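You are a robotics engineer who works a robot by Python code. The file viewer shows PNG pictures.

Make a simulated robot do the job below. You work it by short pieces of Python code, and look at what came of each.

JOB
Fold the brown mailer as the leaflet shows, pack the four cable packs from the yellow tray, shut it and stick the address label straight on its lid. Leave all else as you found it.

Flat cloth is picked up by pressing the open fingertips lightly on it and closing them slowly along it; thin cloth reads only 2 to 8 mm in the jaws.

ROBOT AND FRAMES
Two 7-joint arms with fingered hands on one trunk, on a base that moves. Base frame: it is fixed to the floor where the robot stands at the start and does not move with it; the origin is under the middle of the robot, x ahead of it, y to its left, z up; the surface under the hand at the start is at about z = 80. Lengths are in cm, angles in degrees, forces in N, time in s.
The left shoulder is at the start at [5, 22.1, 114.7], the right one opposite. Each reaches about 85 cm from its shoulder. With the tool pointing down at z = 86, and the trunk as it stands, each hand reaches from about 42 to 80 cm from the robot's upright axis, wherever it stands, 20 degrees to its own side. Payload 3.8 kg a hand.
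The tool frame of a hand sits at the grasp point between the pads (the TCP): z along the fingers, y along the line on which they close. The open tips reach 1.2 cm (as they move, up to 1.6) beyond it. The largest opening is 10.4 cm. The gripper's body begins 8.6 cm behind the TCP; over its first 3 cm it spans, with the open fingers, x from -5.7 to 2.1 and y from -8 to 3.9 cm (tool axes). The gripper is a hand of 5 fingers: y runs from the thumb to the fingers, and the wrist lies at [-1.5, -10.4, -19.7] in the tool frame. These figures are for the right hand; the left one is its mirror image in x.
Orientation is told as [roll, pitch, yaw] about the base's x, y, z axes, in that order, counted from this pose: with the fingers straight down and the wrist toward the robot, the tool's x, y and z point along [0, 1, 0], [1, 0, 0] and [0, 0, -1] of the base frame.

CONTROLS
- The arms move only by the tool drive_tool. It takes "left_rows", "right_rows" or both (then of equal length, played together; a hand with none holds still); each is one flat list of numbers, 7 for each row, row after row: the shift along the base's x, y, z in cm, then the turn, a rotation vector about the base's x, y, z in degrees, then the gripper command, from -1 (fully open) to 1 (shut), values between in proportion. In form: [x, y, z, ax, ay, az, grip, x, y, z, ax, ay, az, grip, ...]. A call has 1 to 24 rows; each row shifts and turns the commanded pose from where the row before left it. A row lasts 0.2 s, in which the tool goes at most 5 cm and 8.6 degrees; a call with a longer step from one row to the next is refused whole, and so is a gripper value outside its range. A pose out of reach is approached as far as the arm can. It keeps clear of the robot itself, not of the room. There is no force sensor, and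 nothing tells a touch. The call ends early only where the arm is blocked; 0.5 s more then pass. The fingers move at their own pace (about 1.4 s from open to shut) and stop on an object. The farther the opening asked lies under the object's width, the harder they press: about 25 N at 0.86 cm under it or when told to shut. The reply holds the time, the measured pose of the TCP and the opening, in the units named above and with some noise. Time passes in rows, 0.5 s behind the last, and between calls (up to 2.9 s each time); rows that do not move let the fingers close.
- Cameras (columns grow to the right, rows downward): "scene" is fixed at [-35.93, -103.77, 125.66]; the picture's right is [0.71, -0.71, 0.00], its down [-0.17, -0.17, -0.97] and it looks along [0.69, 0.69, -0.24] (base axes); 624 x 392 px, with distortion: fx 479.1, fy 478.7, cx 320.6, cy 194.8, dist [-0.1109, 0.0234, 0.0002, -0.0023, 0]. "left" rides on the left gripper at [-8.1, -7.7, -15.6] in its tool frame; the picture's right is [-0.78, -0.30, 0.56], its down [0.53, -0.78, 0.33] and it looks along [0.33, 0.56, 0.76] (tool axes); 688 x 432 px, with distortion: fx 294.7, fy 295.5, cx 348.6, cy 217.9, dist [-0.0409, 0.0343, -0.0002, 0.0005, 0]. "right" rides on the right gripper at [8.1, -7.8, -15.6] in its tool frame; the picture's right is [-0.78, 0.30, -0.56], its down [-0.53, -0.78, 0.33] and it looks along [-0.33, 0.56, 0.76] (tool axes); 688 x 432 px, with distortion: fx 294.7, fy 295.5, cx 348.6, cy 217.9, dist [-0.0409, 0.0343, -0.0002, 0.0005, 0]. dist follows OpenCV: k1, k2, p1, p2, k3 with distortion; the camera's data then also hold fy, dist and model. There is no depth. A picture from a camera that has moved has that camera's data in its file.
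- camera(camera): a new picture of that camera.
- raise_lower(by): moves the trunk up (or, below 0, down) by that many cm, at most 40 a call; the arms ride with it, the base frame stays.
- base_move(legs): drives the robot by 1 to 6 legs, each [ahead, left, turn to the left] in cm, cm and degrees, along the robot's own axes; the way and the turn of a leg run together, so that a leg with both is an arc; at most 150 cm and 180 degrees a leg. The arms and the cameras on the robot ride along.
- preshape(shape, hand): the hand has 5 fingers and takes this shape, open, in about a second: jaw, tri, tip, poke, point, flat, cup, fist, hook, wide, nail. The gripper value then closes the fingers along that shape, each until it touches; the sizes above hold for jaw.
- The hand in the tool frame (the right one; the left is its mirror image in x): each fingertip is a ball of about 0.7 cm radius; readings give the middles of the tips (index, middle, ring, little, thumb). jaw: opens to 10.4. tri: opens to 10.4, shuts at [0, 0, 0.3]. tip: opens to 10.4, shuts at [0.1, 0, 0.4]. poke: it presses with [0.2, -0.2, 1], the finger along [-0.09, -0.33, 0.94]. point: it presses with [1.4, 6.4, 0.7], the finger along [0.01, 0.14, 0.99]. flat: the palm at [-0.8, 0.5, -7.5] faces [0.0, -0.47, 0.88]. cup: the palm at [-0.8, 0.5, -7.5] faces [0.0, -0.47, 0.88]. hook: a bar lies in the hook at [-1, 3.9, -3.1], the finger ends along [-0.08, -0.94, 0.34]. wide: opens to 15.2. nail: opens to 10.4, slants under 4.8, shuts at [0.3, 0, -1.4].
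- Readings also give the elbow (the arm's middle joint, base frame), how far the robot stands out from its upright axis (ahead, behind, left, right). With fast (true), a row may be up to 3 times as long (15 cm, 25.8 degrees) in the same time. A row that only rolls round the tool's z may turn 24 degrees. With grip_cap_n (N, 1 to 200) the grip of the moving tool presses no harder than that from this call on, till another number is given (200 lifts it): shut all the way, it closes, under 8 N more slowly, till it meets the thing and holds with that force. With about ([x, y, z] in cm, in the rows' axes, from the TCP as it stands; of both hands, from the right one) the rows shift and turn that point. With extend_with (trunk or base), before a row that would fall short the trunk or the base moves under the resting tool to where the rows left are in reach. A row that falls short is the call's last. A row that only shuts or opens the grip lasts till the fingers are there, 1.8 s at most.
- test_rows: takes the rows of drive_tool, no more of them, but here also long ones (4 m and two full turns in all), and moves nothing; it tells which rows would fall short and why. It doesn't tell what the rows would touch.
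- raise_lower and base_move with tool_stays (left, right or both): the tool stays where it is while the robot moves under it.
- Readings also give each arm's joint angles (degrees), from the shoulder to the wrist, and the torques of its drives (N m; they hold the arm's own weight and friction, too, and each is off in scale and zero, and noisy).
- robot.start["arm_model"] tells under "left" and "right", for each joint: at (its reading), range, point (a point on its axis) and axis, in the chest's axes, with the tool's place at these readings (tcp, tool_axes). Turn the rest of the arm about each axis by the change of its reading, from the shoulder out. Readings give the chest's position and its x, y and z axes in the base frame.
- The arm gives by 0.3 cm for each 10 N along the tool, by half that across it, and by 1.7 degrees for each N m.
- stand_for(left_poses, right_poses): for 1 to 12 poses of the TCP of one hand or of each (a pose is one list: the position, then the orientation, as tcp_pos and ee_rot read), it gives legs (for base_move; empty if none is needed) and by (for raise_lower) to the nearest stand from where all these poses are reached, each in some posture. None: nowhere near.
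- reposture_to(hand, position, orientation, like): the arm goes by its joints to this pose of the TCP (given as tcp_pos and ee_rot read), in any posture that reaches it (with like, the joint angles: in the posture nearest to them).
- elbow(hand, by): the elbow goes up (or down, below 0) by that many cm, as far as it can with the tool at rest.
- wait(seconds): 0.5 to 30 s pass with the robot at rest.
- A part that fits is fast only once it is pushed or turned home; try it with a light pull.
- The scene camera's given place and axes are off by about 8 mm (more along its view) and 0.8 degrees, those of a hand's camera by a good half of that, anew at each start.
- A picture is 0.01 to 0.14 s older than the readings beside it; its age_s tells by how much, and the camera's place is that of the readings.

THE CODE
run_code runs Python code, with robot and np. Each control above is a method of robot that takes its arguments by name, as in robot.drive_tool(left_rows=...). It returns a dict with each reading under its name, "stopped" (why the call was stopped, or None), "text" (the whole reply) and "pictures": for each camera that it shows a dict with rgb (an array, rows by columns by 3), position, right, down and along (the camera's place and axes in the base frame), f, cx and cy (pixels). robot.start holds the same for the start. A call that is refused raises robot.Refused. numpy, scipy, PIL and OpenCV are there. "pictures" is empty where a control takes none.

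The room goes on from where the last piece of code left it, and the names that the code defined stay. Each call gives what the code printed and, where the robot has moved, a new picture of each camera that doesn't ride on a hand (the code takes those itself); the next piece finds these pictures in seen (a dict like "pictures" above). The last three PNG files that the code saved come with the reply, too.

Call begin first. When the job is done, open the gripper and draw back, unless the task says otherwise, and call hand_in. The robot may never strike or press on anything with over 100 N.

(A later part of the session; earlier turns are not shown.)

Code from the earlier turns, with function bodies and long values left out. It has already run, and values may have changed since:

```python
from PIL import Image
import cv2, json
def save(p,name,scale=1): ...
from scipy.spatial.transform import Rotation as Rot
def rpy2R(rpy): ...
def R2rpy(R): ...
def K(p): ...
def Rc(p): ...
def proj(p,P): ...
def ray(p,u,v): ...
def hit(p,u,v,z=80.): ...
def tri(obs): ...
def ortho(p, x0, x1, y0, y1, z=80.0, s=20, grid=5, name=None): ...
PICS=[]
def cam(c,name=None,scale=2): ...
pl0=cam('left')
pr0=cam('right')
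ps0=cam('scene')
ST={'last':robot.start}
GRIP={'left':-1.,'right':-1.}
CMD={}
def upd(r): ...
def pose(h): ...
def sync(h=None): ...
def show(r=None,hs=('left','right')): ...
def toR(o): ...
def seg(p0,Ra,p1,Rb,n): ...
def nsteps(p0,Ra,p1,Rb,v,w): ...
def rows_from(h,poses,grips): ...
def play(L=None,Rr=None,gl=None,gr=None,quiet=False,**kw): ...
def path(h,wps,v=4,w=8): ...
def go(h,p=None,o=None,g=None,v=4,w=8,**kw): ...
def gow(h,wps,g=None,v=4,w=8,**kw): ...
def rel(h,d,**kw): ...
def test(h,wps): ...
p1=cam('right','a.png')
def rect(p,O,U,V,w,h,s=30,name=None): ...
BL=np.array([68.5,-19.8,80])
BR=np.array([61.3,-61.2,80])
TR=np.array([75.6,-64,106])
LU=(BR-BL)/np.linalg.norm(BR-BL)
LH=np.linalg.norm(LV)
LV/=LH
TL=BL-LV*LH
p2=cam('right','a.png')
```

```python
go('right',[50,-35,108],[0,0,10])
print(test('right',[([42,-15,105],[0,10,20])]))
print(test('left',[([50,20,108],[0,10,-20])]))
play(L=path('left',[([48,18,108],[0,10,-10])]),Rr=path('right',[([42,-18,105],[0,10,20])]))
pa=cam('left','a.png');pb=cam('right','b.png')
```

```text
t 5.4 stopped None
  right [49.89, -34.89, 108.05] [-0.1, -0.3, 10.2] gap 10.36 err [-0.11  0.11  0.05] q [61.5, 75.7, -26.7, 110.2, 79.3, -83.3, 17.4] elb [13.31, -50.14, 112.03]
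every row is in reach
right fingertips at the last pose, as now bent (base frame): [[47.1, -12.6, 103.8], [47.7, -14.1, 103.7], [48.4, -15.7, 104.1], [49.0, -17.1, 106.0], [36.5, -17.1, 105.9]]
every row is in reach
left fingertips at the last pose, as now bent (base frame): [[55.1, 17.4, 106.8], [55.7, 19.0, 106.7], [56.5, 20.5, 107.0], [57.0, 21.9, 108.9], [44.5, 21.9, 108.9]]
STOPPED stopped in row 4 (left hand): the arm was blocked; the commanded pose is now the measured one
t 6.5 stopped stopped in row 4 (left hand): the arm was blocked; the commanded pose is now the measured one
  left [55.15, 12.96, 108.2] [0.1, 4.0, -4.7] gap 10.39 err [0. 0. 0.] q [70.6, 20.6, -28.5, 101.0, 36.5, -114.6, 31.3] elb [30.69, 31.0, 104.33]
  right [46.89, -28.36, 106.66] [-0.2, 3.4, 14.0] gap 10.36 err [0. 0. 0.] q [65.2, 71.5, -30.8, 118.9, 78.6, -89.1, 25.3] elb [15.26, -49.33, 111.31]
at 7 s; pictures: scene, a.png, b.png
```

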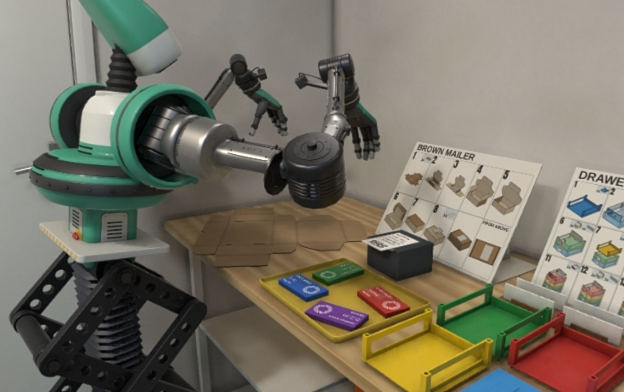

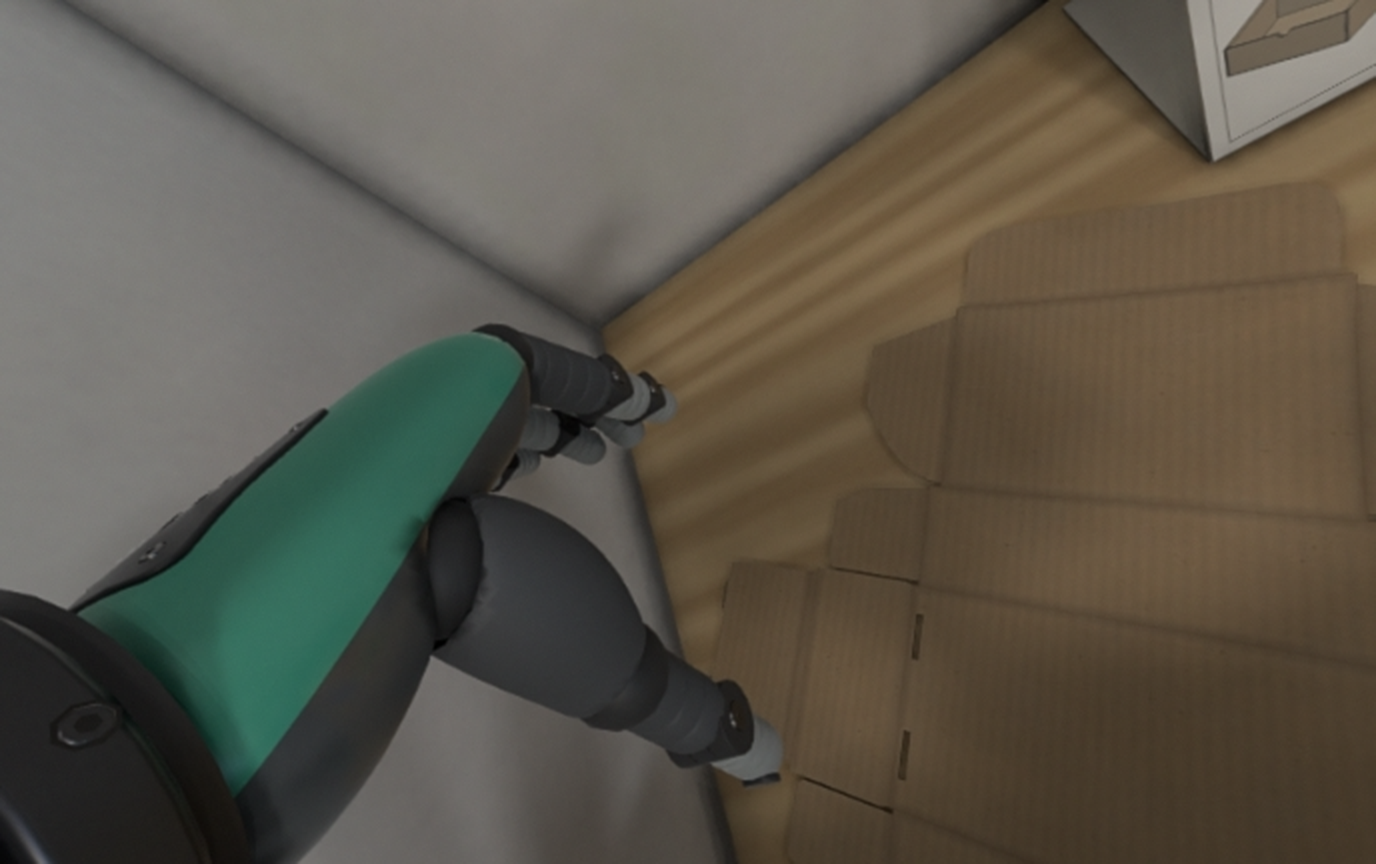

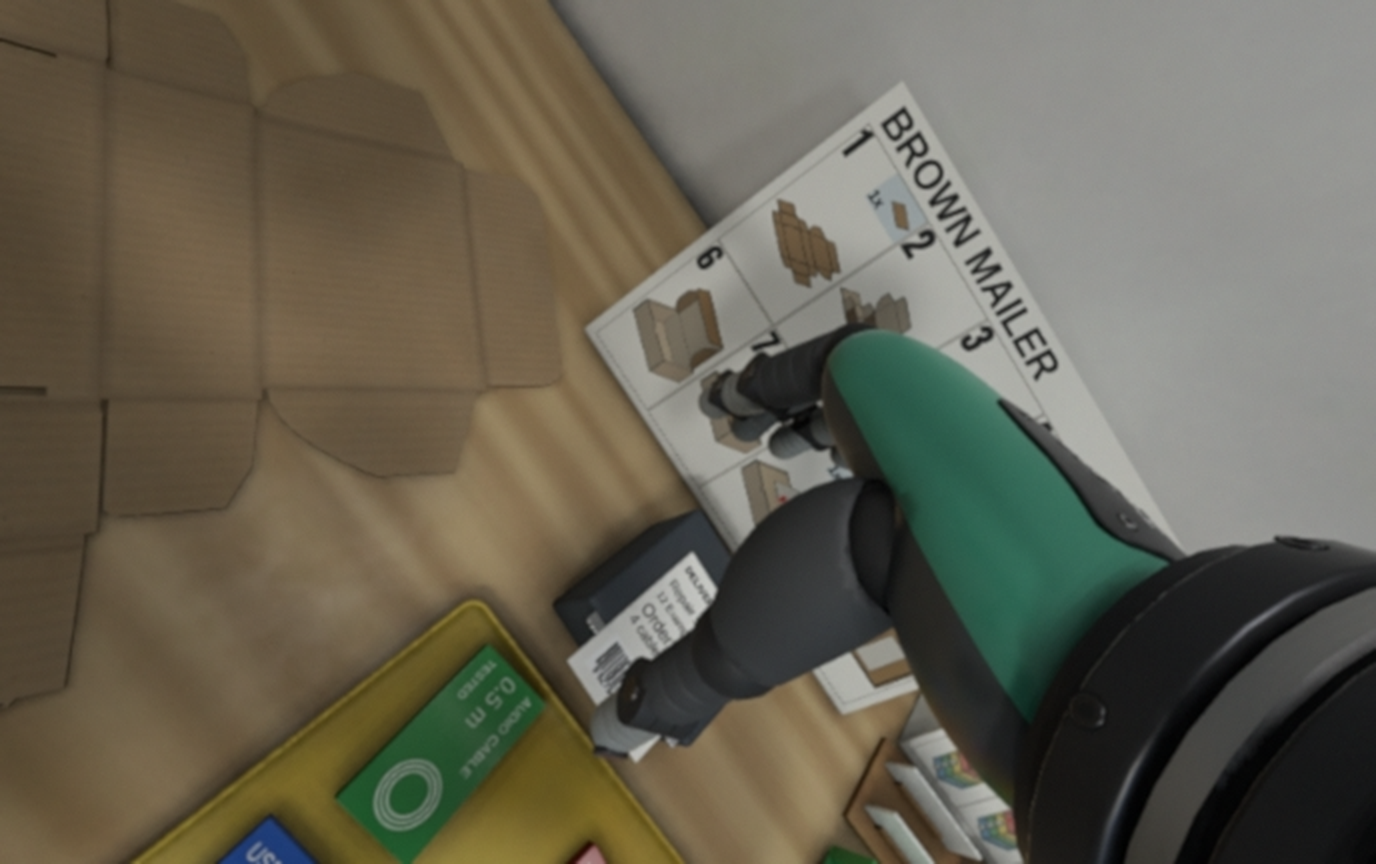

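```python
print(ST['last']['text'])
go('left',[60.8,9.6,108.2],[0,0,0])
go('right',[40,-20,104],[0,5,25])
pc=cam('right','a.png')
ortho(pc,20,80,-30,40,s=16,name='o1.png');
ortho(pa,20,80,-30,40,s=16,name='o2.png');
```

```text
time: 6.5
left_tcp_pos: [55.15, 12.96, 108.2]
left_ee_rot: [0.1, 4.0, -4.7]
left_finger_gap: 10.39
left_shape: jaw
left_fingertips: [[-0.56, 5.77, 0.22], [1.17, 5.95, 0.4], [2.75, 5.89, 0.0], [4.27, 5.77, -1.93], [0.04, -5.81, 0.21]]
left_joint angles: [70.6, 20.6, -28.5, 101.0, 36.5, -114.6, 31.3]
left_joint torques: [15.81, 2.83, 4.71, 3.85, -0.16, 0.67, -0.09]
left_elbow: [30.69, 31.0, 104.33]
right_tcp_pos: [46.89, -28.36, 106.66]
right_ee_rot: [-0.2, 3.4, 14.0]
right_finger_gap: 10.36
right_shape: jaw
right_fingertips: [[0.55, 5.82, 0.26], [-1.14, 5.96, 0.41], [-2.8, 5.86, -0.02], [-4.29, 5.76, -1.91], [-0.02, -5.89, 0.21]]
right_joint angles: [65.2, 71.5, -30.8, 118.9, 78.6, -89.1, 25.3]
right_joint torques: [8.91, 5.21, 7.28, -0.59, -0.36, 0.51, 0.07]
right_elbow: [15.26, -49.33, 111.31]
left joints allow a turn about the tool's z of: [120.0, -120.0]
right joints allow a turn about the tool's z of: [160.0, -150.0]
trunk travel left (down, up): [-22.5, 23.1]
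robot x, y, heading: [-0.25, 0.66, 0.2]
stands out: [63.1, 31.6, 38.2, 57.1]
chest position: [1.01, -0.06, 115.23]
chest axes: [[0.9901, 0.001, -0.1402], [-0.0008, 1.0, 0.0015], [0.1402, -0.0014, 0.9901]]
stopped in row 4 (left hand): the arm was blocked; the commanded pose is now the measured one
t 7.4 stopped None
  left [60.65, 9.51, 108.09] [-0.1, 0.0, -0.4] gap 10.39 err [-0.15 -0.09 -0.11] q [76.5, 16.4, -36.2, 89.4, 31.7, -105.5, 35.7] elb [32.33, 28.74, 106.6]
t 8.6 stopped None
  right [39.98, -20.02, 103.94] [-0.3, 5.2, 24.8] gap 10.36 err [-0.02 -0.02 -0.06] q [62.4, 70.0, -31.4, 134.5, 81.1, -89.1, 31.5] elb [15.79, -49.11, 110.32]
at 9 s; pictures: scene, a.png, o1.png, o2.png
```

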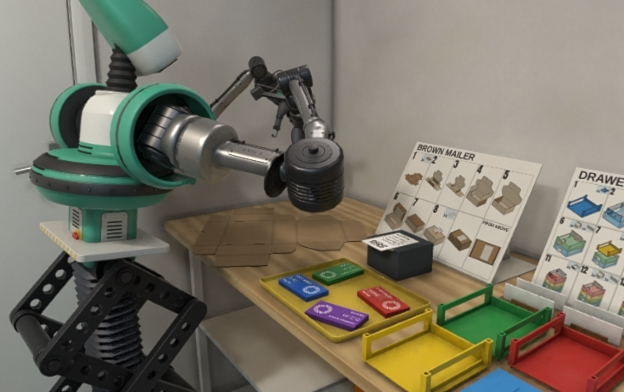

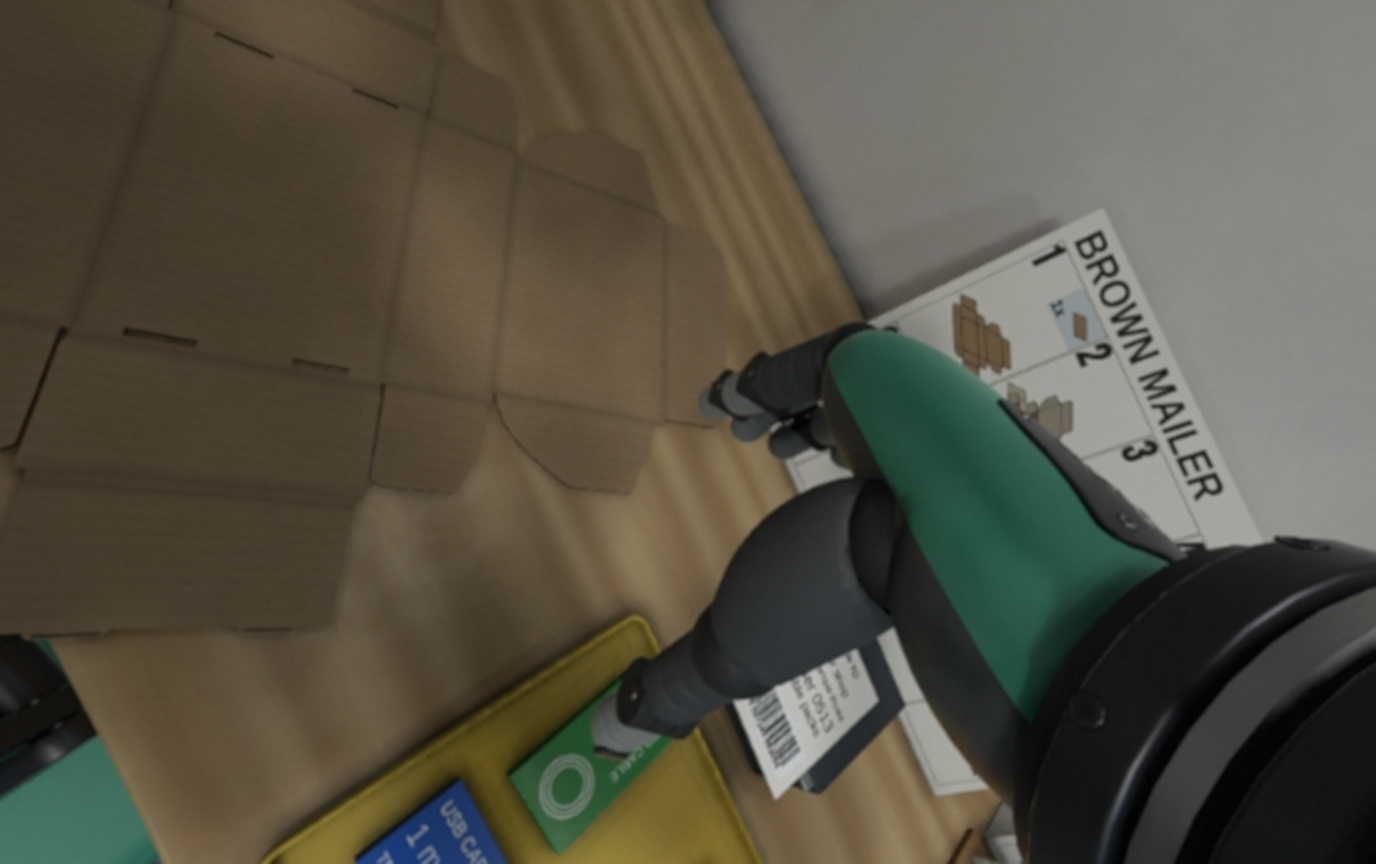

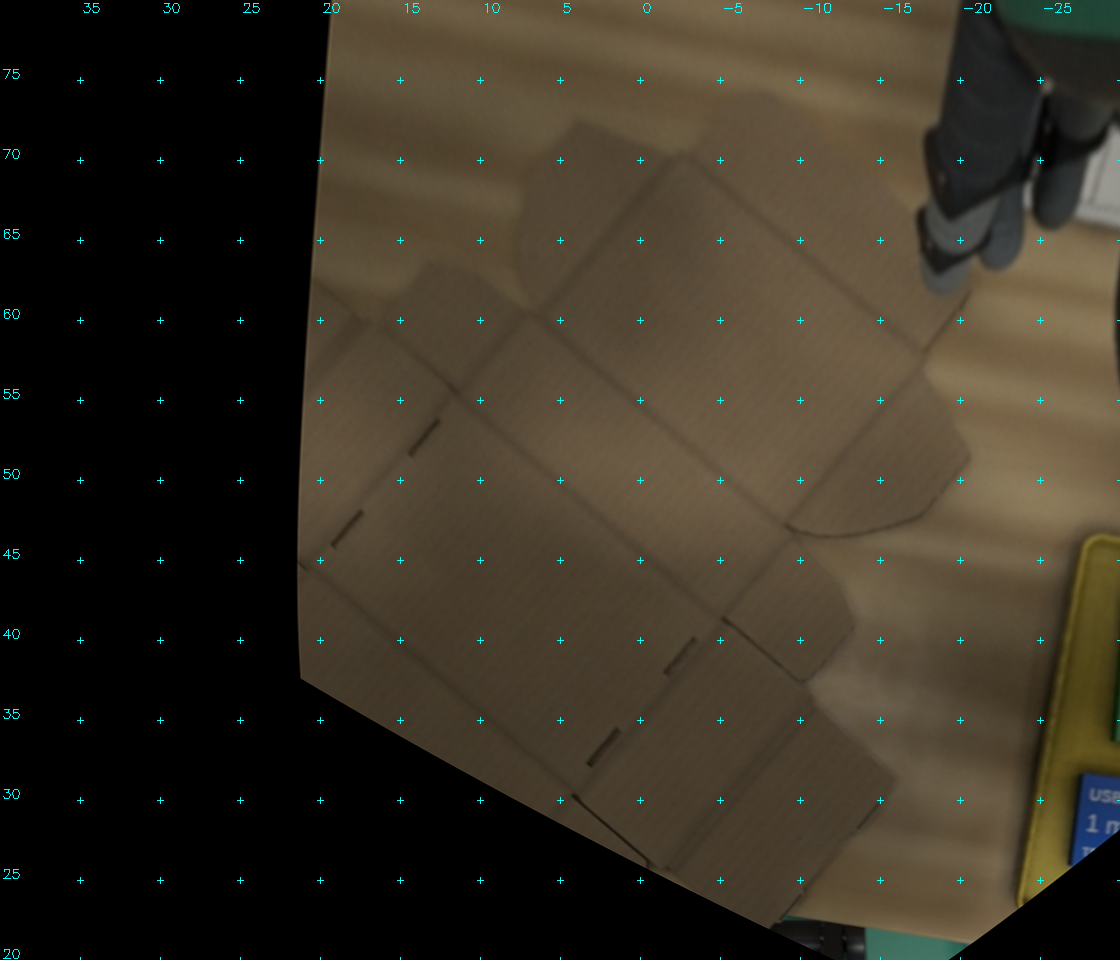

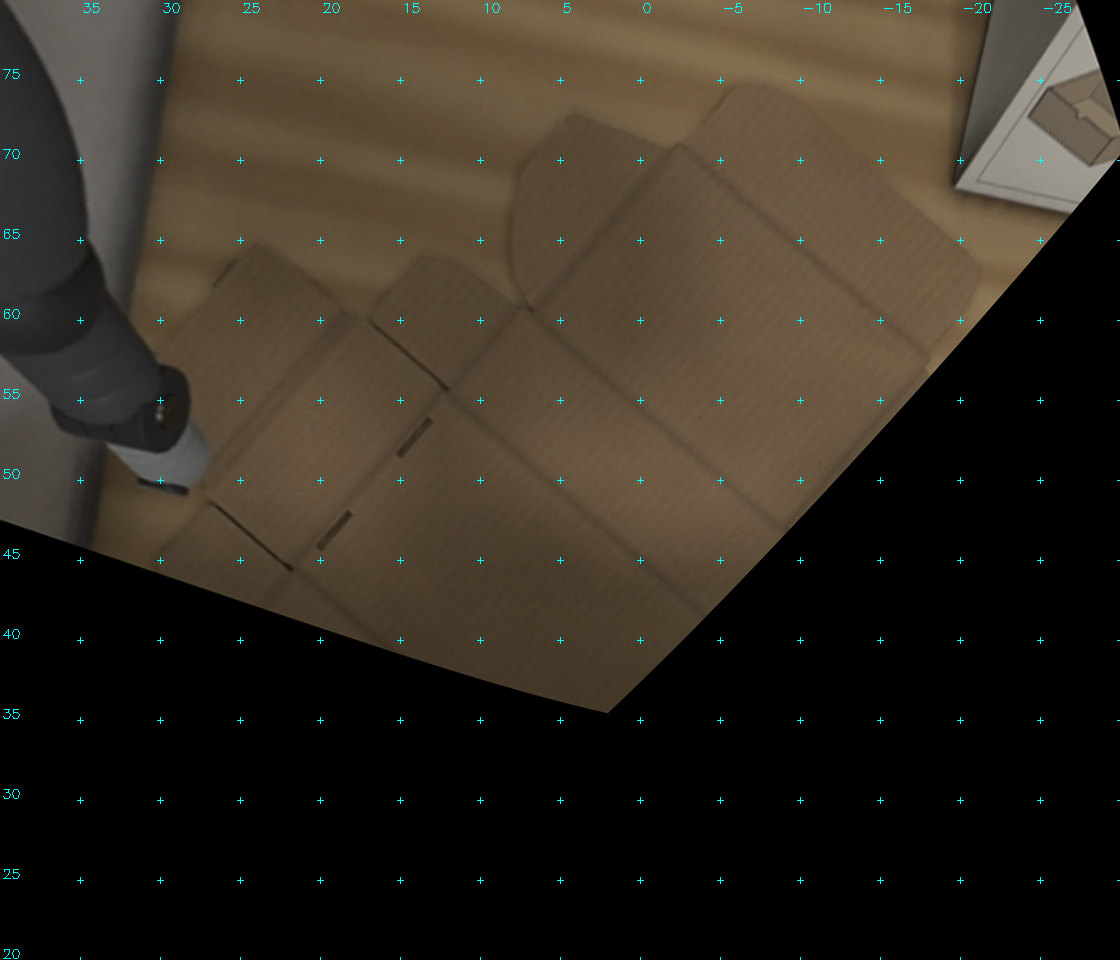

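```python
AM=robot.start['arm_model']
def fk_chest(h,q):
    m=AM[h]; R=np.eye(3); t=np.zeros(3); pts=[];axs=[]
    for i in range(7):
        a=np.array(m['axis'][i]);a=a/np.linalg.norm(a); p=np.array(m['point'][i])
        pts.append(R@p+t); axs.append(R@a)
        Ri=Rot.from_rotvec(a*np.radians(q[i]-m['at'][i])).as_matrix()
        t=R@(p-Ri@p)+t; R=R@Ri
    return R@np.array(m['tcp'])+t,R@np.array(m['tool_axes']).T,np.array(pts),np.array(axs)
def chest(r=None):
    r=r or ST['last']; return np.array(r['chest position']),np.array(r['chest axes']).T
def fk(h,q,ch=None):
    c,C=ch or chest(); p,R,pts,axs=fk_chest(h,q); return c+C@p,C@R,c+pts@C.T,axs@C.T
for h in ['left','right']:
    p,R,pts,axs=fk(h,ST['last'][h+'_joint angles']); print(p.round(2),R2rpy(R).round(1),ST['last'][h+'_tcp_pos'],pts.round(1),ST['last'][h+'_elbow'])
print(test('right',[([40,-40,112],[0,0,0]),([25,-55,115],[0,0,-100])]))
```

```text
[ 60.54   9.48 108.16] [-0.1 -0.1 -0.3] [60.6, 9.48, 108.11] [[  5.   15.2 114.8]
 [  5.   22.1 114.8]
 [ 12.8  24.6 111.7]
 [ 32.3  28.7 106.5]
 [ 39.8  23.7 112.6]
 [ 50.1  11.1 127.9]
 [ 53.4  11.  123.5]] [32.6, 28.86, 106.5]
[ 39.93 -20.01 104.13] [-0.4  5.3 24.9] [39.98, -20.02, 103.94] [[  5.  -15.2 114.8]
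 [  5.  -22.1 114.8]
 [  7.4 -30.3 113. ]
 [ 15.7 -49.  110.2]
 [ 22.8 -42.4 115.1]
 [ 32.7 -24.9 124.7]
 [ 35.4 -23.7 120.1]] [15.79, -49.11, 110.32]
every row is in reach
right fingertips at the last pose, as now bent (base frame): [[24.5, -60.9, 114.8], [22.9, -60.7, 114.7], [21.2, -60.4, 115.1], [19.7, -59.9, 117.0], [26.0, -49.3, 114.9]]
at 9 s; pictures: scene
```

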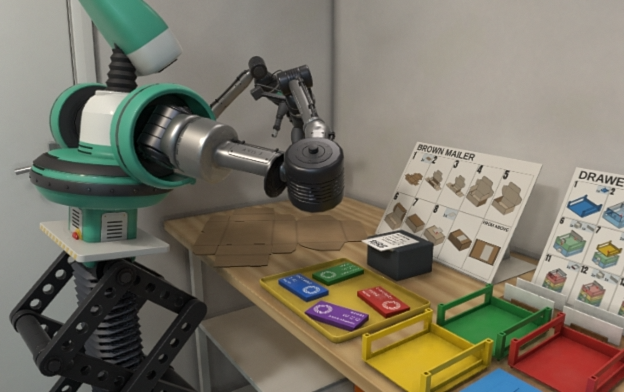

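```python
gow('right',[([40,-40,112],[0,0,0]),([25,-55,112],[0,0,-100])])
pd=cam('right','a.png')
ortho(pd,-120,60,-140,60,z=0,s=4,grid=20,name='o1.png');
```

```text
t 12.7 stopped None
  right [25.05, -54.97, 112.11] [-0.1, 0.2, -100.3] gap 10.36 err [0.05 0.03 0.11] q [55.1, 134.4, -34.2, 123.4, 89.5, -99.2, 100.8] elb [-7.6, -44.14, 129.71]
at 13 s; pictures: scene, a.png, o1.png
```

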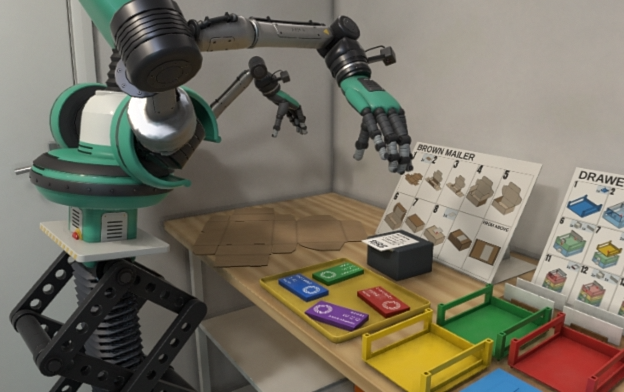

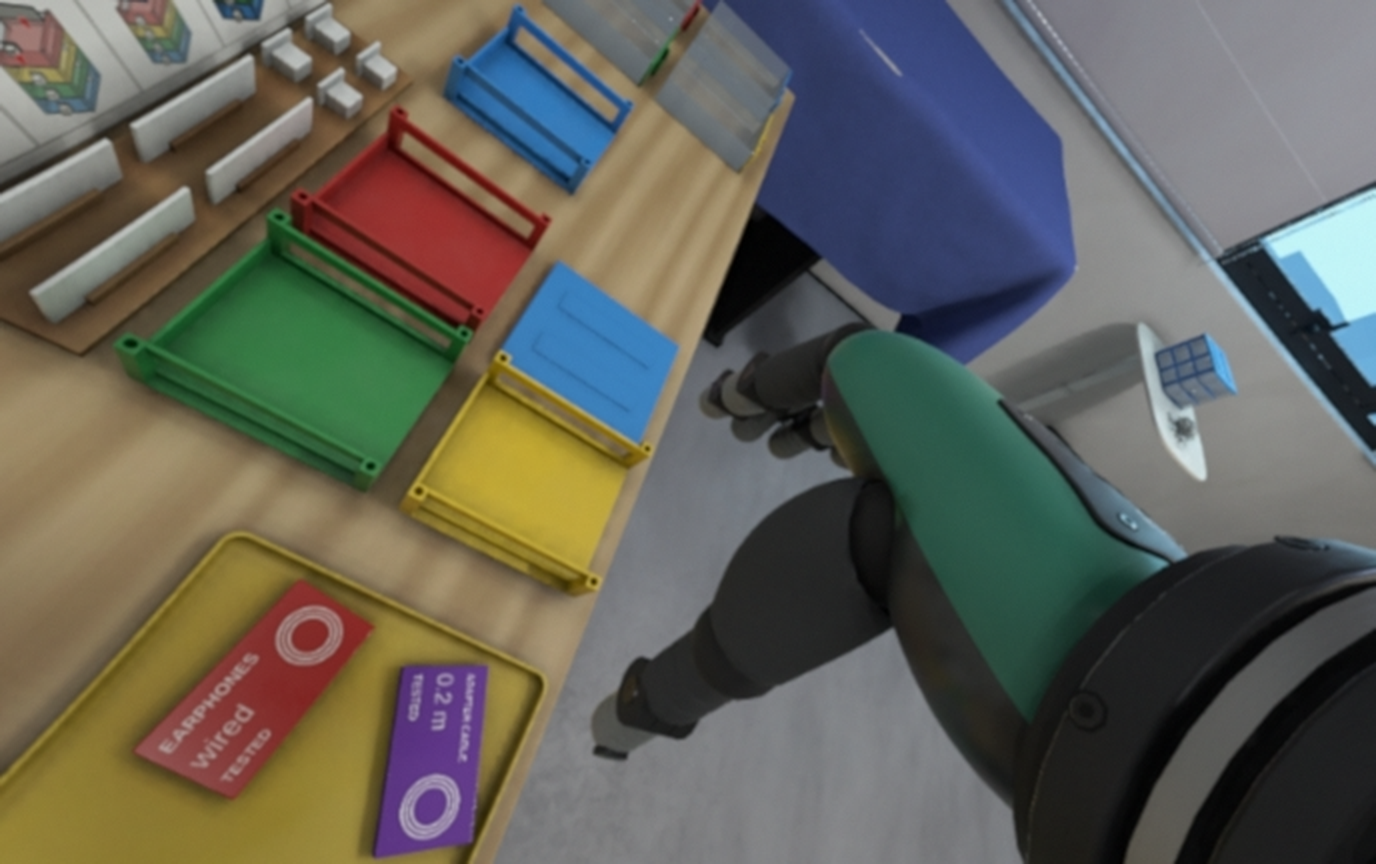

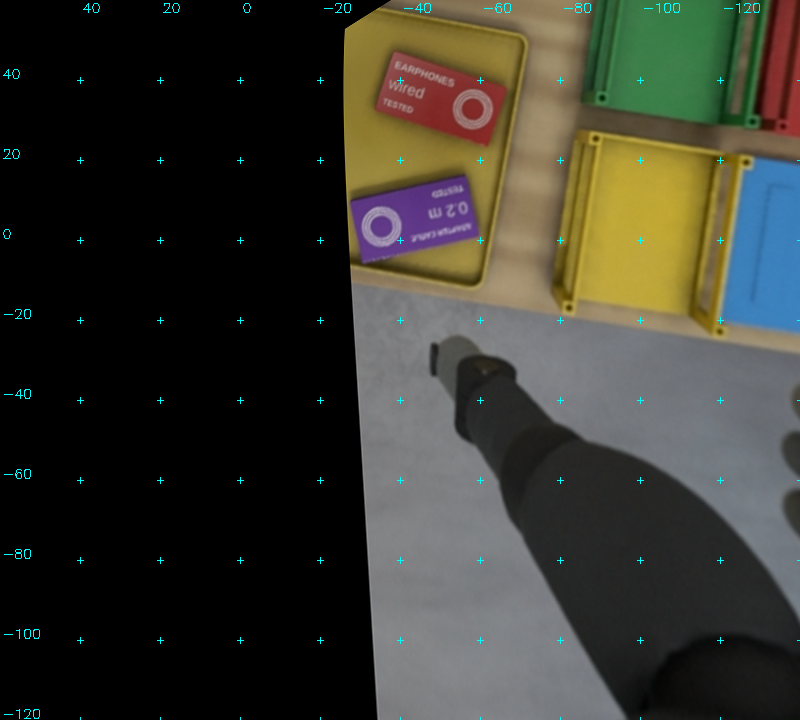

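```python
gow('right',[([42,-40,112],[0,0,0]),([55,-30,110],[0,0,10])])
r=upd(robot.base_move(legs=[[-18,-16,0]])); sync(); print(r['text'])
pe=cam('left','a.png');pf=cam('right','b.png')
```

```text
t 16.9 stopped None
  right [55.08, -30.23, 110.2] [-0.2, 0.4, 9.7] gap 10.36 err [ 0.08 -0.23  0.2 ] q [73.2, 55.4, -31.1, 100.4, 65.9, -95.0, 18.8] elb [22.12, -45.15, 109.57]
time: 19.3
left_tcp_pos: [42.33, -7.0, 108.25]
left_ee_rot: [0.0, -0.2, -0.5]
left_finger_gap: 10.39
left_shape: jaw
left_fingertips: [[-0.56, 5.77, 0.22], [1.17, 5.95, 0.4], [2.75, 5.89, 0.0], [4.27, 5.77, -1.93], [0.04, -5.81, 0.21]]
left_joint angles: [76.3, 16.5, -36.2, 89.6, 31.6, -105.4, 35.7]
left_joint torques: [16.45, 0.36, 4.89, 3.89, -0.42, 0.64, 0.01]
left_elbow: [14.28, 12.48, 106.56]
right_tcp_pos: [36.74, -46.61, 110.14]
right_ee_rot: [-0.3, 0.3, 9.4]
right_finger_gap: 10.36
right_shape: jaw
right_fingertips: [[0.55, 5.82, 0.26], [-1.14, 5.96, 0.41], [-2.8, 5.86, -0.02], [-4.29, 5.76, -1.91], [-0.02, -5.89, 0.21]]
right_joint angles: [73.1, 55.4, -31.1, 100.4, 65.9, -94.9, 18.8]
right_joint torques: [11.33, 3.85, 6.65, 1.08, -0.31, 0.79, 0.13]
right_elbow: [3.89, -61.46, 109.35]
trunk travel left (down, up): [-22.6, 23.1]
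robot x, y, heading: [-18.25, -16.28, -0.2]
stands out: [68.2, 36.3, 36.2, 53.2]
chest position: [-17.2, -16.28, 115.27]
chest axes: [[0.9902, -0.0045, -0.1394], [0.0047, 1.0, 0.0007], [0.1394, -0.0014, 0.9902]]
at 19 s; pictures: scene, a.png, b.png
```

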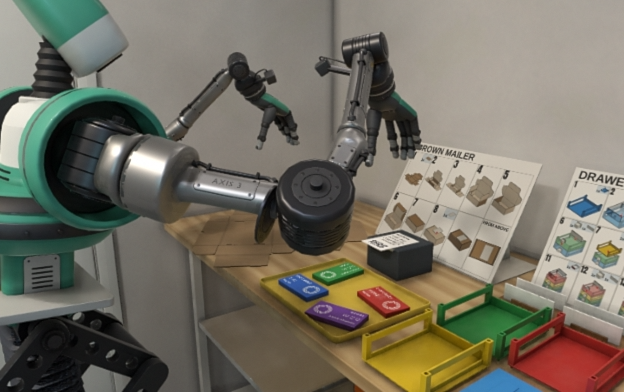

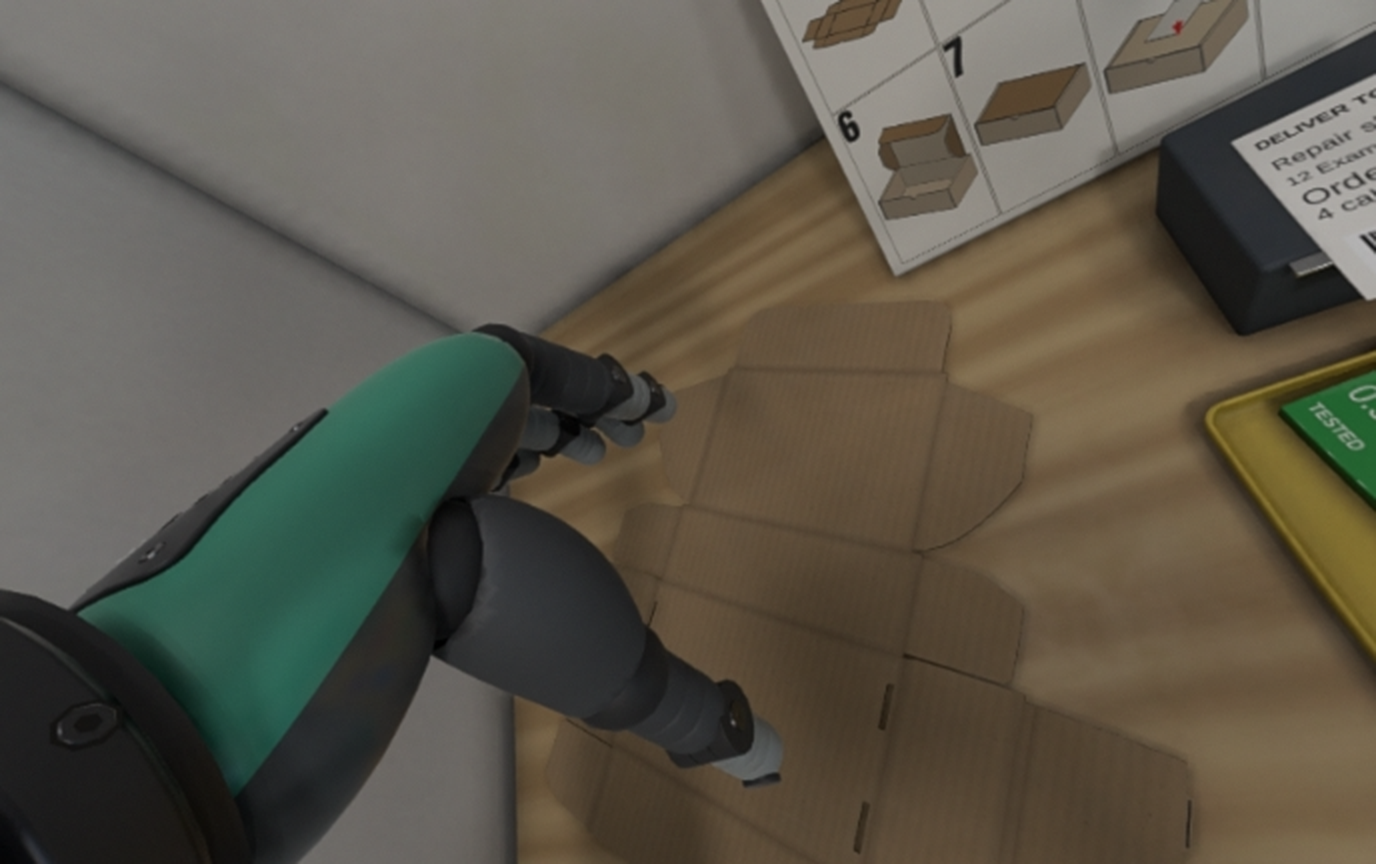

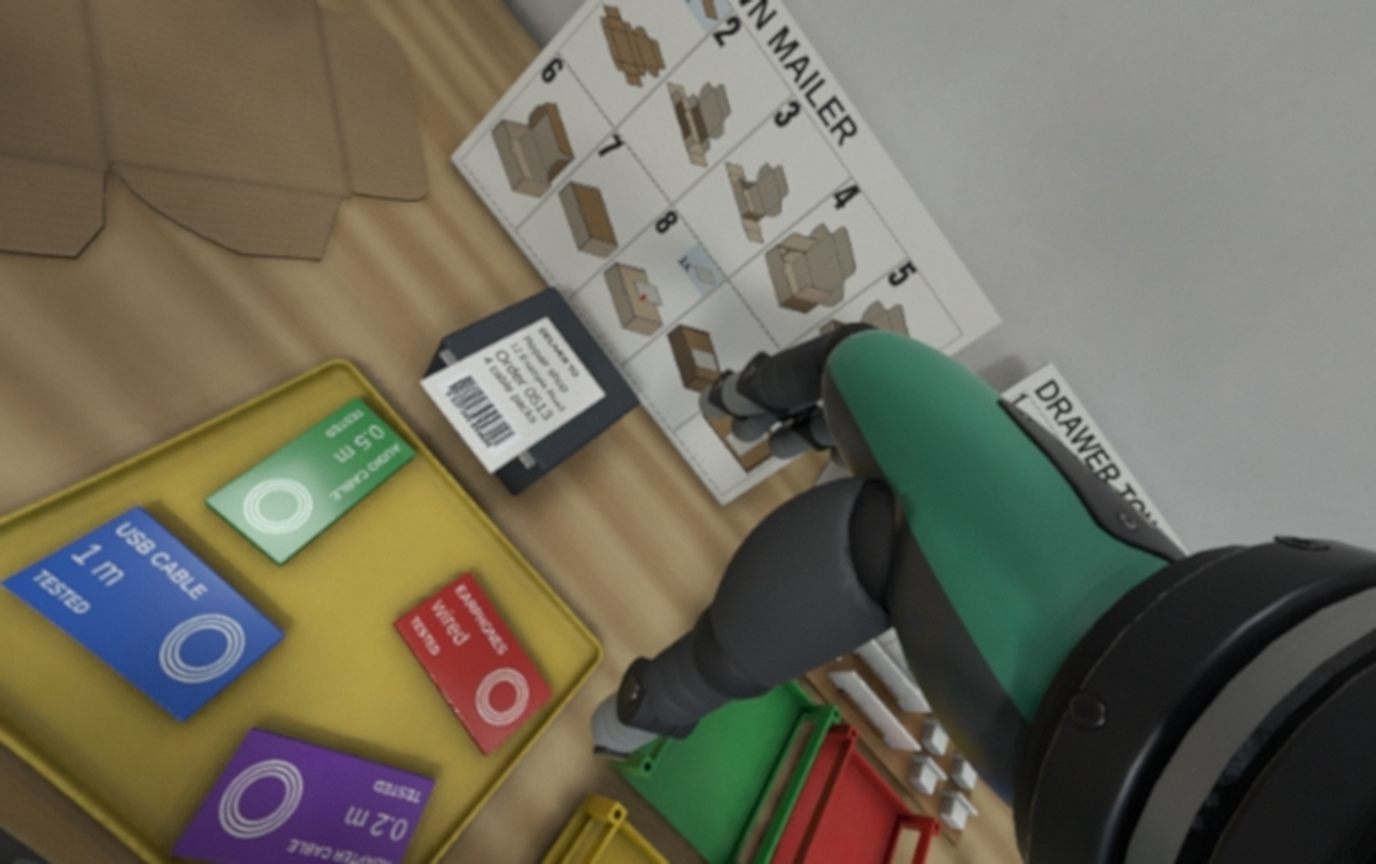

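```python
def cam(c,name=None,scale=2,n=3):
    ps=[robot.camera(camera=c)['pictures'][c] for i in range(n)]
    p=dict(ps[0]); p['rgb']=np.mean([q['rgb'].astype(float) for q in ps],0).round().astype(np.uint8)
    for k in ['position','right','down','along']: p[k]=np.mean([q[k] for q in ps],0)
    U,_,Vt=np.linalg.svd(Rc(p)); M=U@Vt; p['right'],p['down'],p['along']=M
    p['cam']=c; p['raw']=(p['position'].copy(),M.copy()); p['sd']=np.std([q['position'] for q in ps],0)
    p['rd']={k:v for k,v in ST['last'].items() if k not in('pictures','text')}
    fix(p); PICS.append(p)
    if name: save(p,name,scale)
    return p
CAL={'left':np.zeros(6),'right':np.zeros(6),'scene':np.zeros(6)}
def fix(p,cal=None):
    if 'raw' not in p: p['raw']=(np.array(p['position'],float),Rc(p))
    c=CAL[p['cam']] if cal is None else cal
    o,M=p['raw']; p['position']=o+M.T@c[:3]; M2=Rot.from_rotvec(np.radians(c[3:])).as_matrix()@M
    p['right'],p['down'],p['along']=M2
    return p
V=[]
V+= [cam('left'),cam('right')]
print(V[0]['sd'],V[0]['rgb'].shape)
for L,Rr in [(([35,10,102],[0,5,-15]),([35,-35,100],[0,0,30])),(([38,-5,100],[0,0,-40]),([28,-45,98],[0,0,0])),(([42,0,98],[0,-15,-30]),([45,-40,100],[0,-15,20]))]:
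    print(test('left',[L])[:80],test('right',[Rr])[:80])
    play(L=path('left',[L]),Rr=path('right',[Rr])); upd(robot.wait(seconds=0.5))
    V+=[cam('left'),cam('right')]
Image.fromarray(np.vstack([np.hstack([V[i]['rgb'],V[i+1]['rgb']]) for i in (2,4,6)])).save('a.png')
```

```text
[0.00000000e+00 1.77635684e-15 0.00000000e+00] (432, 688, 3)
every row is in reach
left fingertips at the last pose, as now bent (base frame) every row is in reach
right fingertips at the last pose, as now bent (base frame
t 20.8 stopped None
  left [34.83, 10.24, 102.04] [-0.3, 4.8, -15.0] gap 10.39 err [-0.17  0.24  0.04] q [52.3, 42.4, -14.7, 107.8, 53.5, -102.2, 13.0] elb [4.3, 25.31, 100.8]
  right [35.05, -34.72, 99.9] [0.0, -0.2, 29.7] gap 10.36 err [ 0.05  0.28 -0.1 ] q [60.4, 50.4, -35.6, 110.5, 65.5, -82.7, 13.0] elb [3.51, -59.72, 104.55]
every row is in reach
left fingertips at the last pose, as now bent (base frame) every row is in reach
right fingertips at the last pose, as now bent (base frame
t 23.3 stopped None
  left [37.95, -4.85, 99.83] [0.2, 0.0, -40.2] gap 10.39 err [-0.05  0.15 -0.17] q [58.7, 27.4, -27.6, 100.4, 53.8, -93.0, -0.3] elb [9.36, 17.99, 99.81]
  right [28.08, -45.09, 97.98] [0.0, 0.0, -0.2] gap 10.36 err [ 0.08 -0.09 -0.02] q [40.2, 78.2, -23.3, 129.4, 62.4, -76.7, 44.4] elb [-7.27, -66.94, 109.96]
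every row is in reach
left fingertips at the last pose, as now bent (base frame) every row is in reach
right fingertips at the last pose, as now bent (base frame
t 25.3 stopped None
  left [42.01, 0.04, 98.02] [-0.3, -14.8, -30.3] gap 10.39 err [0.01 0.04 0.02] q [45.9, 32.9, -18.8, 104.5, 49.1, -74.5, -0.2] elb [4.54, 21.01, 96.38]
  right [44.89, -39.88, 99.98] [0.2, -14.7, 19.9] gap 10.36 err [-0.11  0.12 -0.02] q [58.2, 49.3, -33.4, 98.0, 57.4, -64.2, 10.5] elb [3.61, -59.45, 103.52]
at 26 s; pictures: scene, a.png
```

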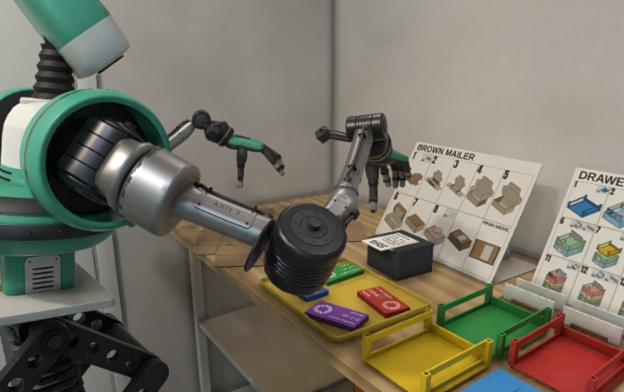

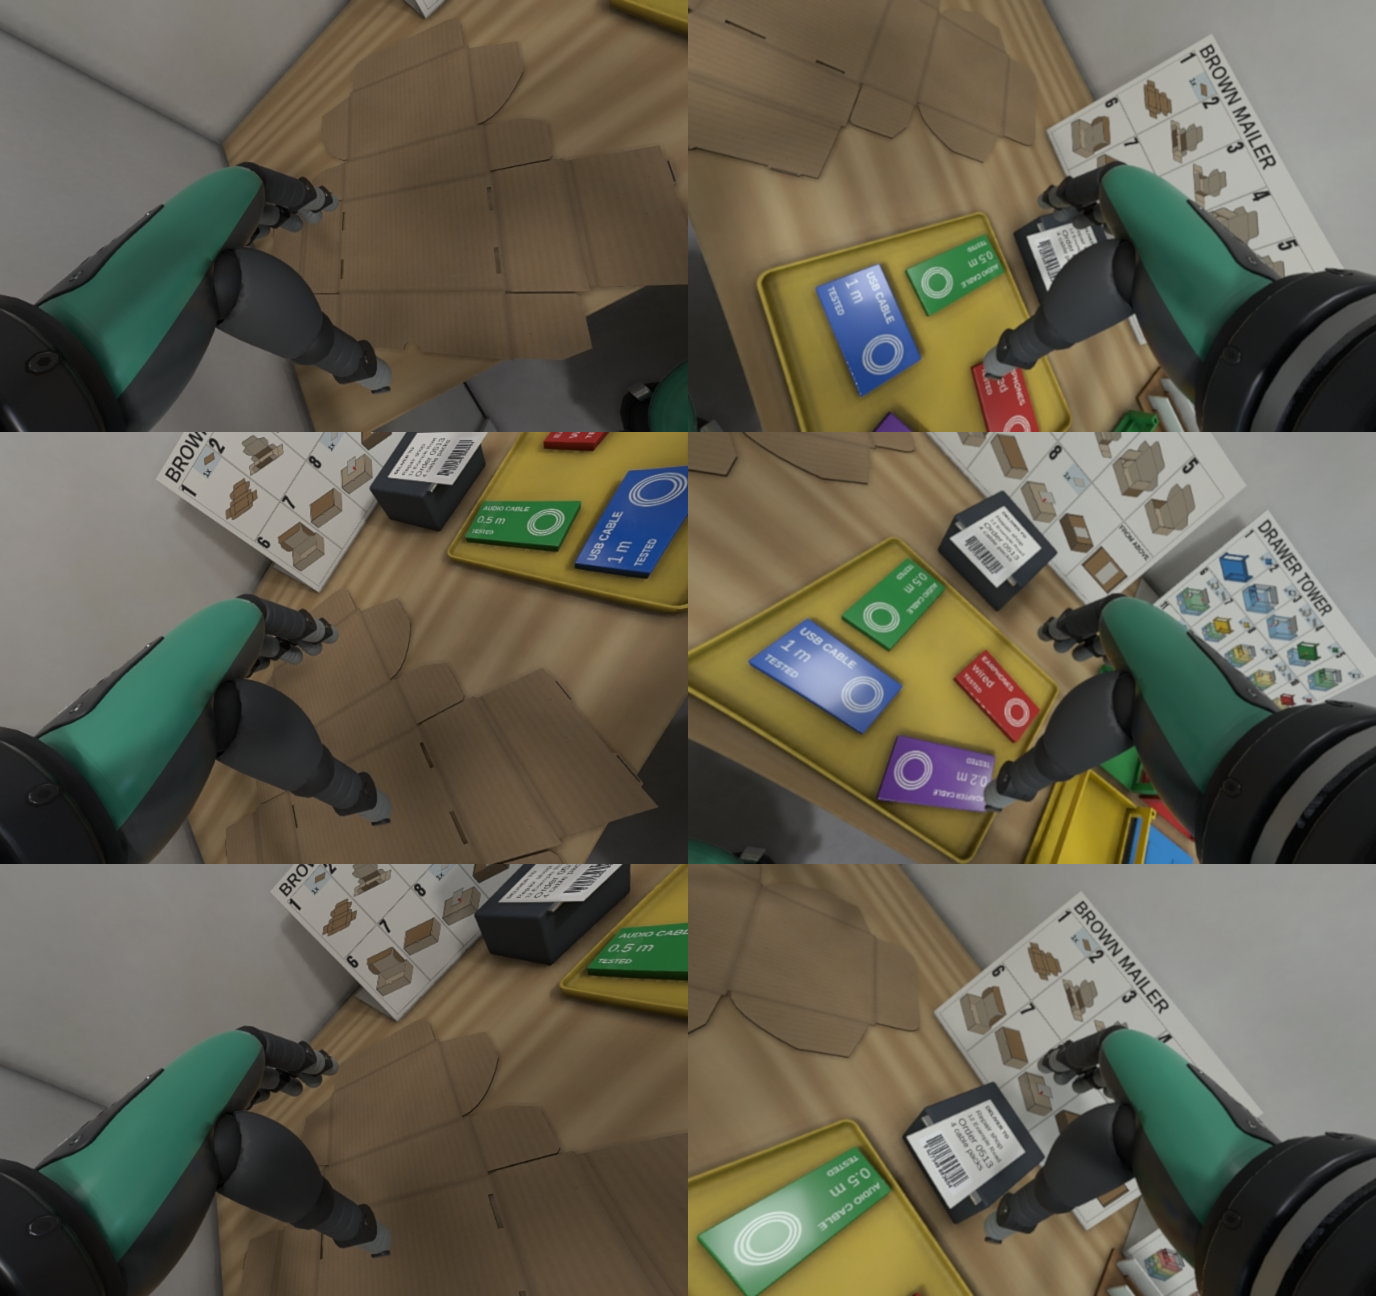

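```python
from scipy.optimize import least_squares
ALL=[pl0,pr0,ps0,p1,p2,pa,pb,pc,pd,pe,pf]+V[2:]
for p in ALL: fix(p)
sift=cv2.SIFT_create(contrastThreshold=0.015)
def hmask(c):
    m=np.full((432,688),255,np.uint8)
    if c=='scene':
        m=np.full((392,624),255,np.uint8); m[:,:255]=0; m[:195,:400]=0; return m
    poly=np.array([(340,190),(380,165),(440,150),(520,195),(600,260),(688,265),(688,432),(490,432),(430,335),(360,380),(290,390),(285,345),(370,250)])
    if c=='left': poly=np.stack([688-poly[:,0],poly[:,1]],1)
    cv2.fillPoly(m,[poly.astype(np.int32)],0); return m
F=[]
for p in ALL:
    g=cv2.cvtColor(p['rgb'],cv2.COLOR_RGB2GRAY); g=cv2.resize(g,None,fx=2,fy=2,interpolation=cv2.INTER_CUBIC)
    k,d=sift.detectAndCompute(g,cv2.resize(hmask(p['cam']),None,fx=2,fy=2,interpolation=cv2.INTER_NEAREST))
    uv=(np.array([x.pt for x in k])-0.25+0.5)/2-0.5
    n=cv2.undistortPoints(uv.reshape(-1,1,2),K(p),np.array(p['dist'],float)).reshape(-1,2)
    n=np.c_[n,np.ones(len(n))]; F.append((n/np.linalg.norm(n,axis=1)[:,None],d))
bf=cv2.BFMatcher()
M=[]
def epi(oa,Ma,ob,Mb,na,nb):
    da=na@Ma; db=nb@Mb; c=np.cross(da,db); s=np.linalg.norm(c,axis=1); b=ob-oa
    dist=c@b/s; ta=np.einsum('ij,ij->i',np.cross(b,db),c)/s**2; tb=np.einsum('ij,ij->i',np.cross(b,da),c)/s**2
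    return dist,ta,tb
for i in range(len(ALL)):
    for j in range(i+1,len(ALL)):
        if np.linalg.norm(ALL[i]['position']-ALL[j]['position'])<5: continue
        m=[a for a,b in bf.knnMatch(F[i][1],F[j][1],k=2) if a.distance<0.7*b.distance]
        if len(m)<6: continue
        na=F[i][0][[a.queryIdx for a in m]]; nb=F[j][0][[a.trainIdx for a in m]]
        d,ta,tb=epi(*ALL[i]['raw'],*ALL[j]['raw'],na,nb)
        ok=(abs(d)<2.2)&(ta>15)&(tb>15)&(ta<140)&(tb<140)
        if ok.sum()>=6: M.append((i,j,na[ok],nb[ok]))
print(len(M),sum(len(m[2]) for m in M))
ci={'left':0,'right':6,'scene':12}
def camp(x,i):
    p=ALL[i]; c=x[ci[p['cam']]:ci[p['cam']]+6].copy()
    if p['cam']!='scene': c+=x[18+6*i:24+6*i]
    o,Mm=p['raw']; return o+Mm.T@c[:3],Rot.from_rotvec(np.radians(c[3:])).as_matrix()@Mm
def res(x):
    C=[camp(x,i) for i in range(len(ALL))]; out=[]
    for i,j,na,nb in M:
        d,ta,tb=epi(*C[i],*C[j],na,nb); e=d/np.sqrt(ta**2+tb**2)*300/0.5
        out.append(np.sign(e)*np.sqrt(np.log1p(e*e))*min(1,np.sqrt(25/len(e))))
    out.append(x[:18]/np.array([.3]*3+[.35]*3+[.3]*3+[.35]*3+[.8]*3+[.6]*3))
    out.append(x[18:]/np.tile([.06]*3+[.12]*3,len(ALL)))
    return np.concatenate(out)
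sol=least_squares(res,np.zeros(18+6*len(ALL)),max_nfev=40)
print(sol.x[:18].round(2).reshape(3,6)); print(np.sqrt(np.diag(np.linalg.inv(sol.jac.T@sol.jac)))[:18].round(2).reshape(3,6)); print(np.median(abs(res(0*sol.x))),np.median(abs(sol.fun)))
print(sol.x[18:].reshape(-1,6).round(2))
```

```text
86 8375
[[ 0.52 -0.03  0.3   0.05  0.07  0.12]
 [ 0.31  0.25 -0.62 -0.18  0.09 -0.14]
 [-0.32 -0.18 -0.03  0.31  0.59  0.21]]
[[0.12 0.12 0.11 0.13 0.13 0.11]
 [0.1  0.09 0.11 0.1  0.09 0.09]
 [0.52 0.44 0.32 0.17 0.24 0.19]]
0.4566693290359778 0.08962791486130924
[[ 0.    0.02  0.01  0.03  0.01 -0.04]
 [-0.   -0.02 -0.   -0.06  0.09 -0.07]
 [ 0.   -0.   -0.    0.    0.    0.  ]
 [ 0.04  0.03 -0.06  0.08 -0.07  0.04]
 [-0.02 -0.04  0.06 -0.08  0.01  0.  ]
 [ 0.   -0.01  0.02 -0.01  0.04  0.04]
 [ 0.03 -0.02 -0.03 -0.02 -0.05 -0.03]
 [ 0.02  0.02  0.05  0.03 -0.   -0.01]
 [-0.    0.01 -0.02  0.06 -0.01 -0.04]
 [-0.   -0.01 -0.04 -0.09  0.01 -0.01]
 [ 0.02  0.    0.03 -0.11 -0.04 -0.03]
 [-0.01 -0.   -0.01 -0.05  0.02  0.01]
 [-0.03  0.    0.03  0.03  0.07  0.13]
 [ 0.04  0.01 -0.    0.05 -0.1   0.03]
 [-0.01  0.03 -0.07  0.05 -0.   -0.03]
 [-0.01 -0.01  0.04  0.07  0.02 -0.  ]
 [-0.03 -0.01 -0.03  0.    0.02  0.01]]
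at 26 s; pictures: none, as the robot has not moved
```

```python
for c in ci: CAL[c]=sol.x[ci[c]:ci[c]+6].copy()
for p in ALL: fix(p)
def cam(c,name=None,scale=2):
    p=dict(robot.camera(camera=c)['pictures'][c]); p['cam']=c
    p['rd']={k:v for k,v in ST['last'].items() if k not in('pictures','text')}
    fix(p); PICS.append(p)
    if name: save(p,name,scale)
    return p
# box frame: origin = centre of the base, a = toward the lid, b = to the left
BOX={'o':np.array([42.6,8.3,80.]),'th':-40.5}
def BR_(): return Rot.from_euler('z',BOX['th'],degrees=True).as_matrix()
def B(a,b=None,z=None):
    v=np.array(a,float) if b is None else np.array([a,b,z],float)
    return BOX['o']+v@BR_().T
def toB(P): return (np.array(P,float)-BOX['o'])@BR_()
def enh(im,g=2.0):
    m=cv2.GaussianBlur(im.astype(np.float32),(0,0),40); return np.clip((im-m)*g+m*1.3,0,255).astype(np.uint8)
def orthoB(p,a0=-17,a1=38,b0=-28,b1=28,z=0.2,s=20,grid=5,name=None,e=True):
    As=a1-np.arange(int((a1-a0)*s))/s; Bs=b1-np.arange(int((b1-b0)*s))/s
    Y,X=np.meshgrid(Bs,As); P=B(np.stack([X.ravel(),Y.ravel(),np.full(X.size,z)],1))
    uv=proj(p,P).astype(np.float32)
    im=cv2.remap(p['rgb'],uv[:,0].reshape(X.shape),uv[:,1].reshape(X.shape),cv2.INTER_CUBIC).copy()
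    if e: im=enh(im)
    if grid:
        for x in np.arange(np.ceil(a0/grid)*grid,a1,grid):
            r=int(round((a1-x)*s)); cv2.putText(im,'%g'%x,(2,r-2),0,0.45,(0,255,255),1)
            for y in np.arange(np.ceil(b0/grid)*grid,b1,grid):
                c=int(round((b1-y)*s)); cv2.drawMarker(im,(c,r),(0,255,255),cv2.MARKER_CROSS,7,1)
        for y in np.arange(np.ceil(b0/grid)*grid,b1,grid):
            c=int(round((b1-y)*s)); cv2.putText(im,'%g'%y,(c+2,12),0,0.45,(0,255,255),1)
    if name: Image.fromarray(im).save(name)
    return im
orthoB(V[2],name='a.png');orthoB(pc,name='b.png');orthoB(pa,name='c.png');
```

```text
at 26 s; pictures: a.png, b.png, c.png
```

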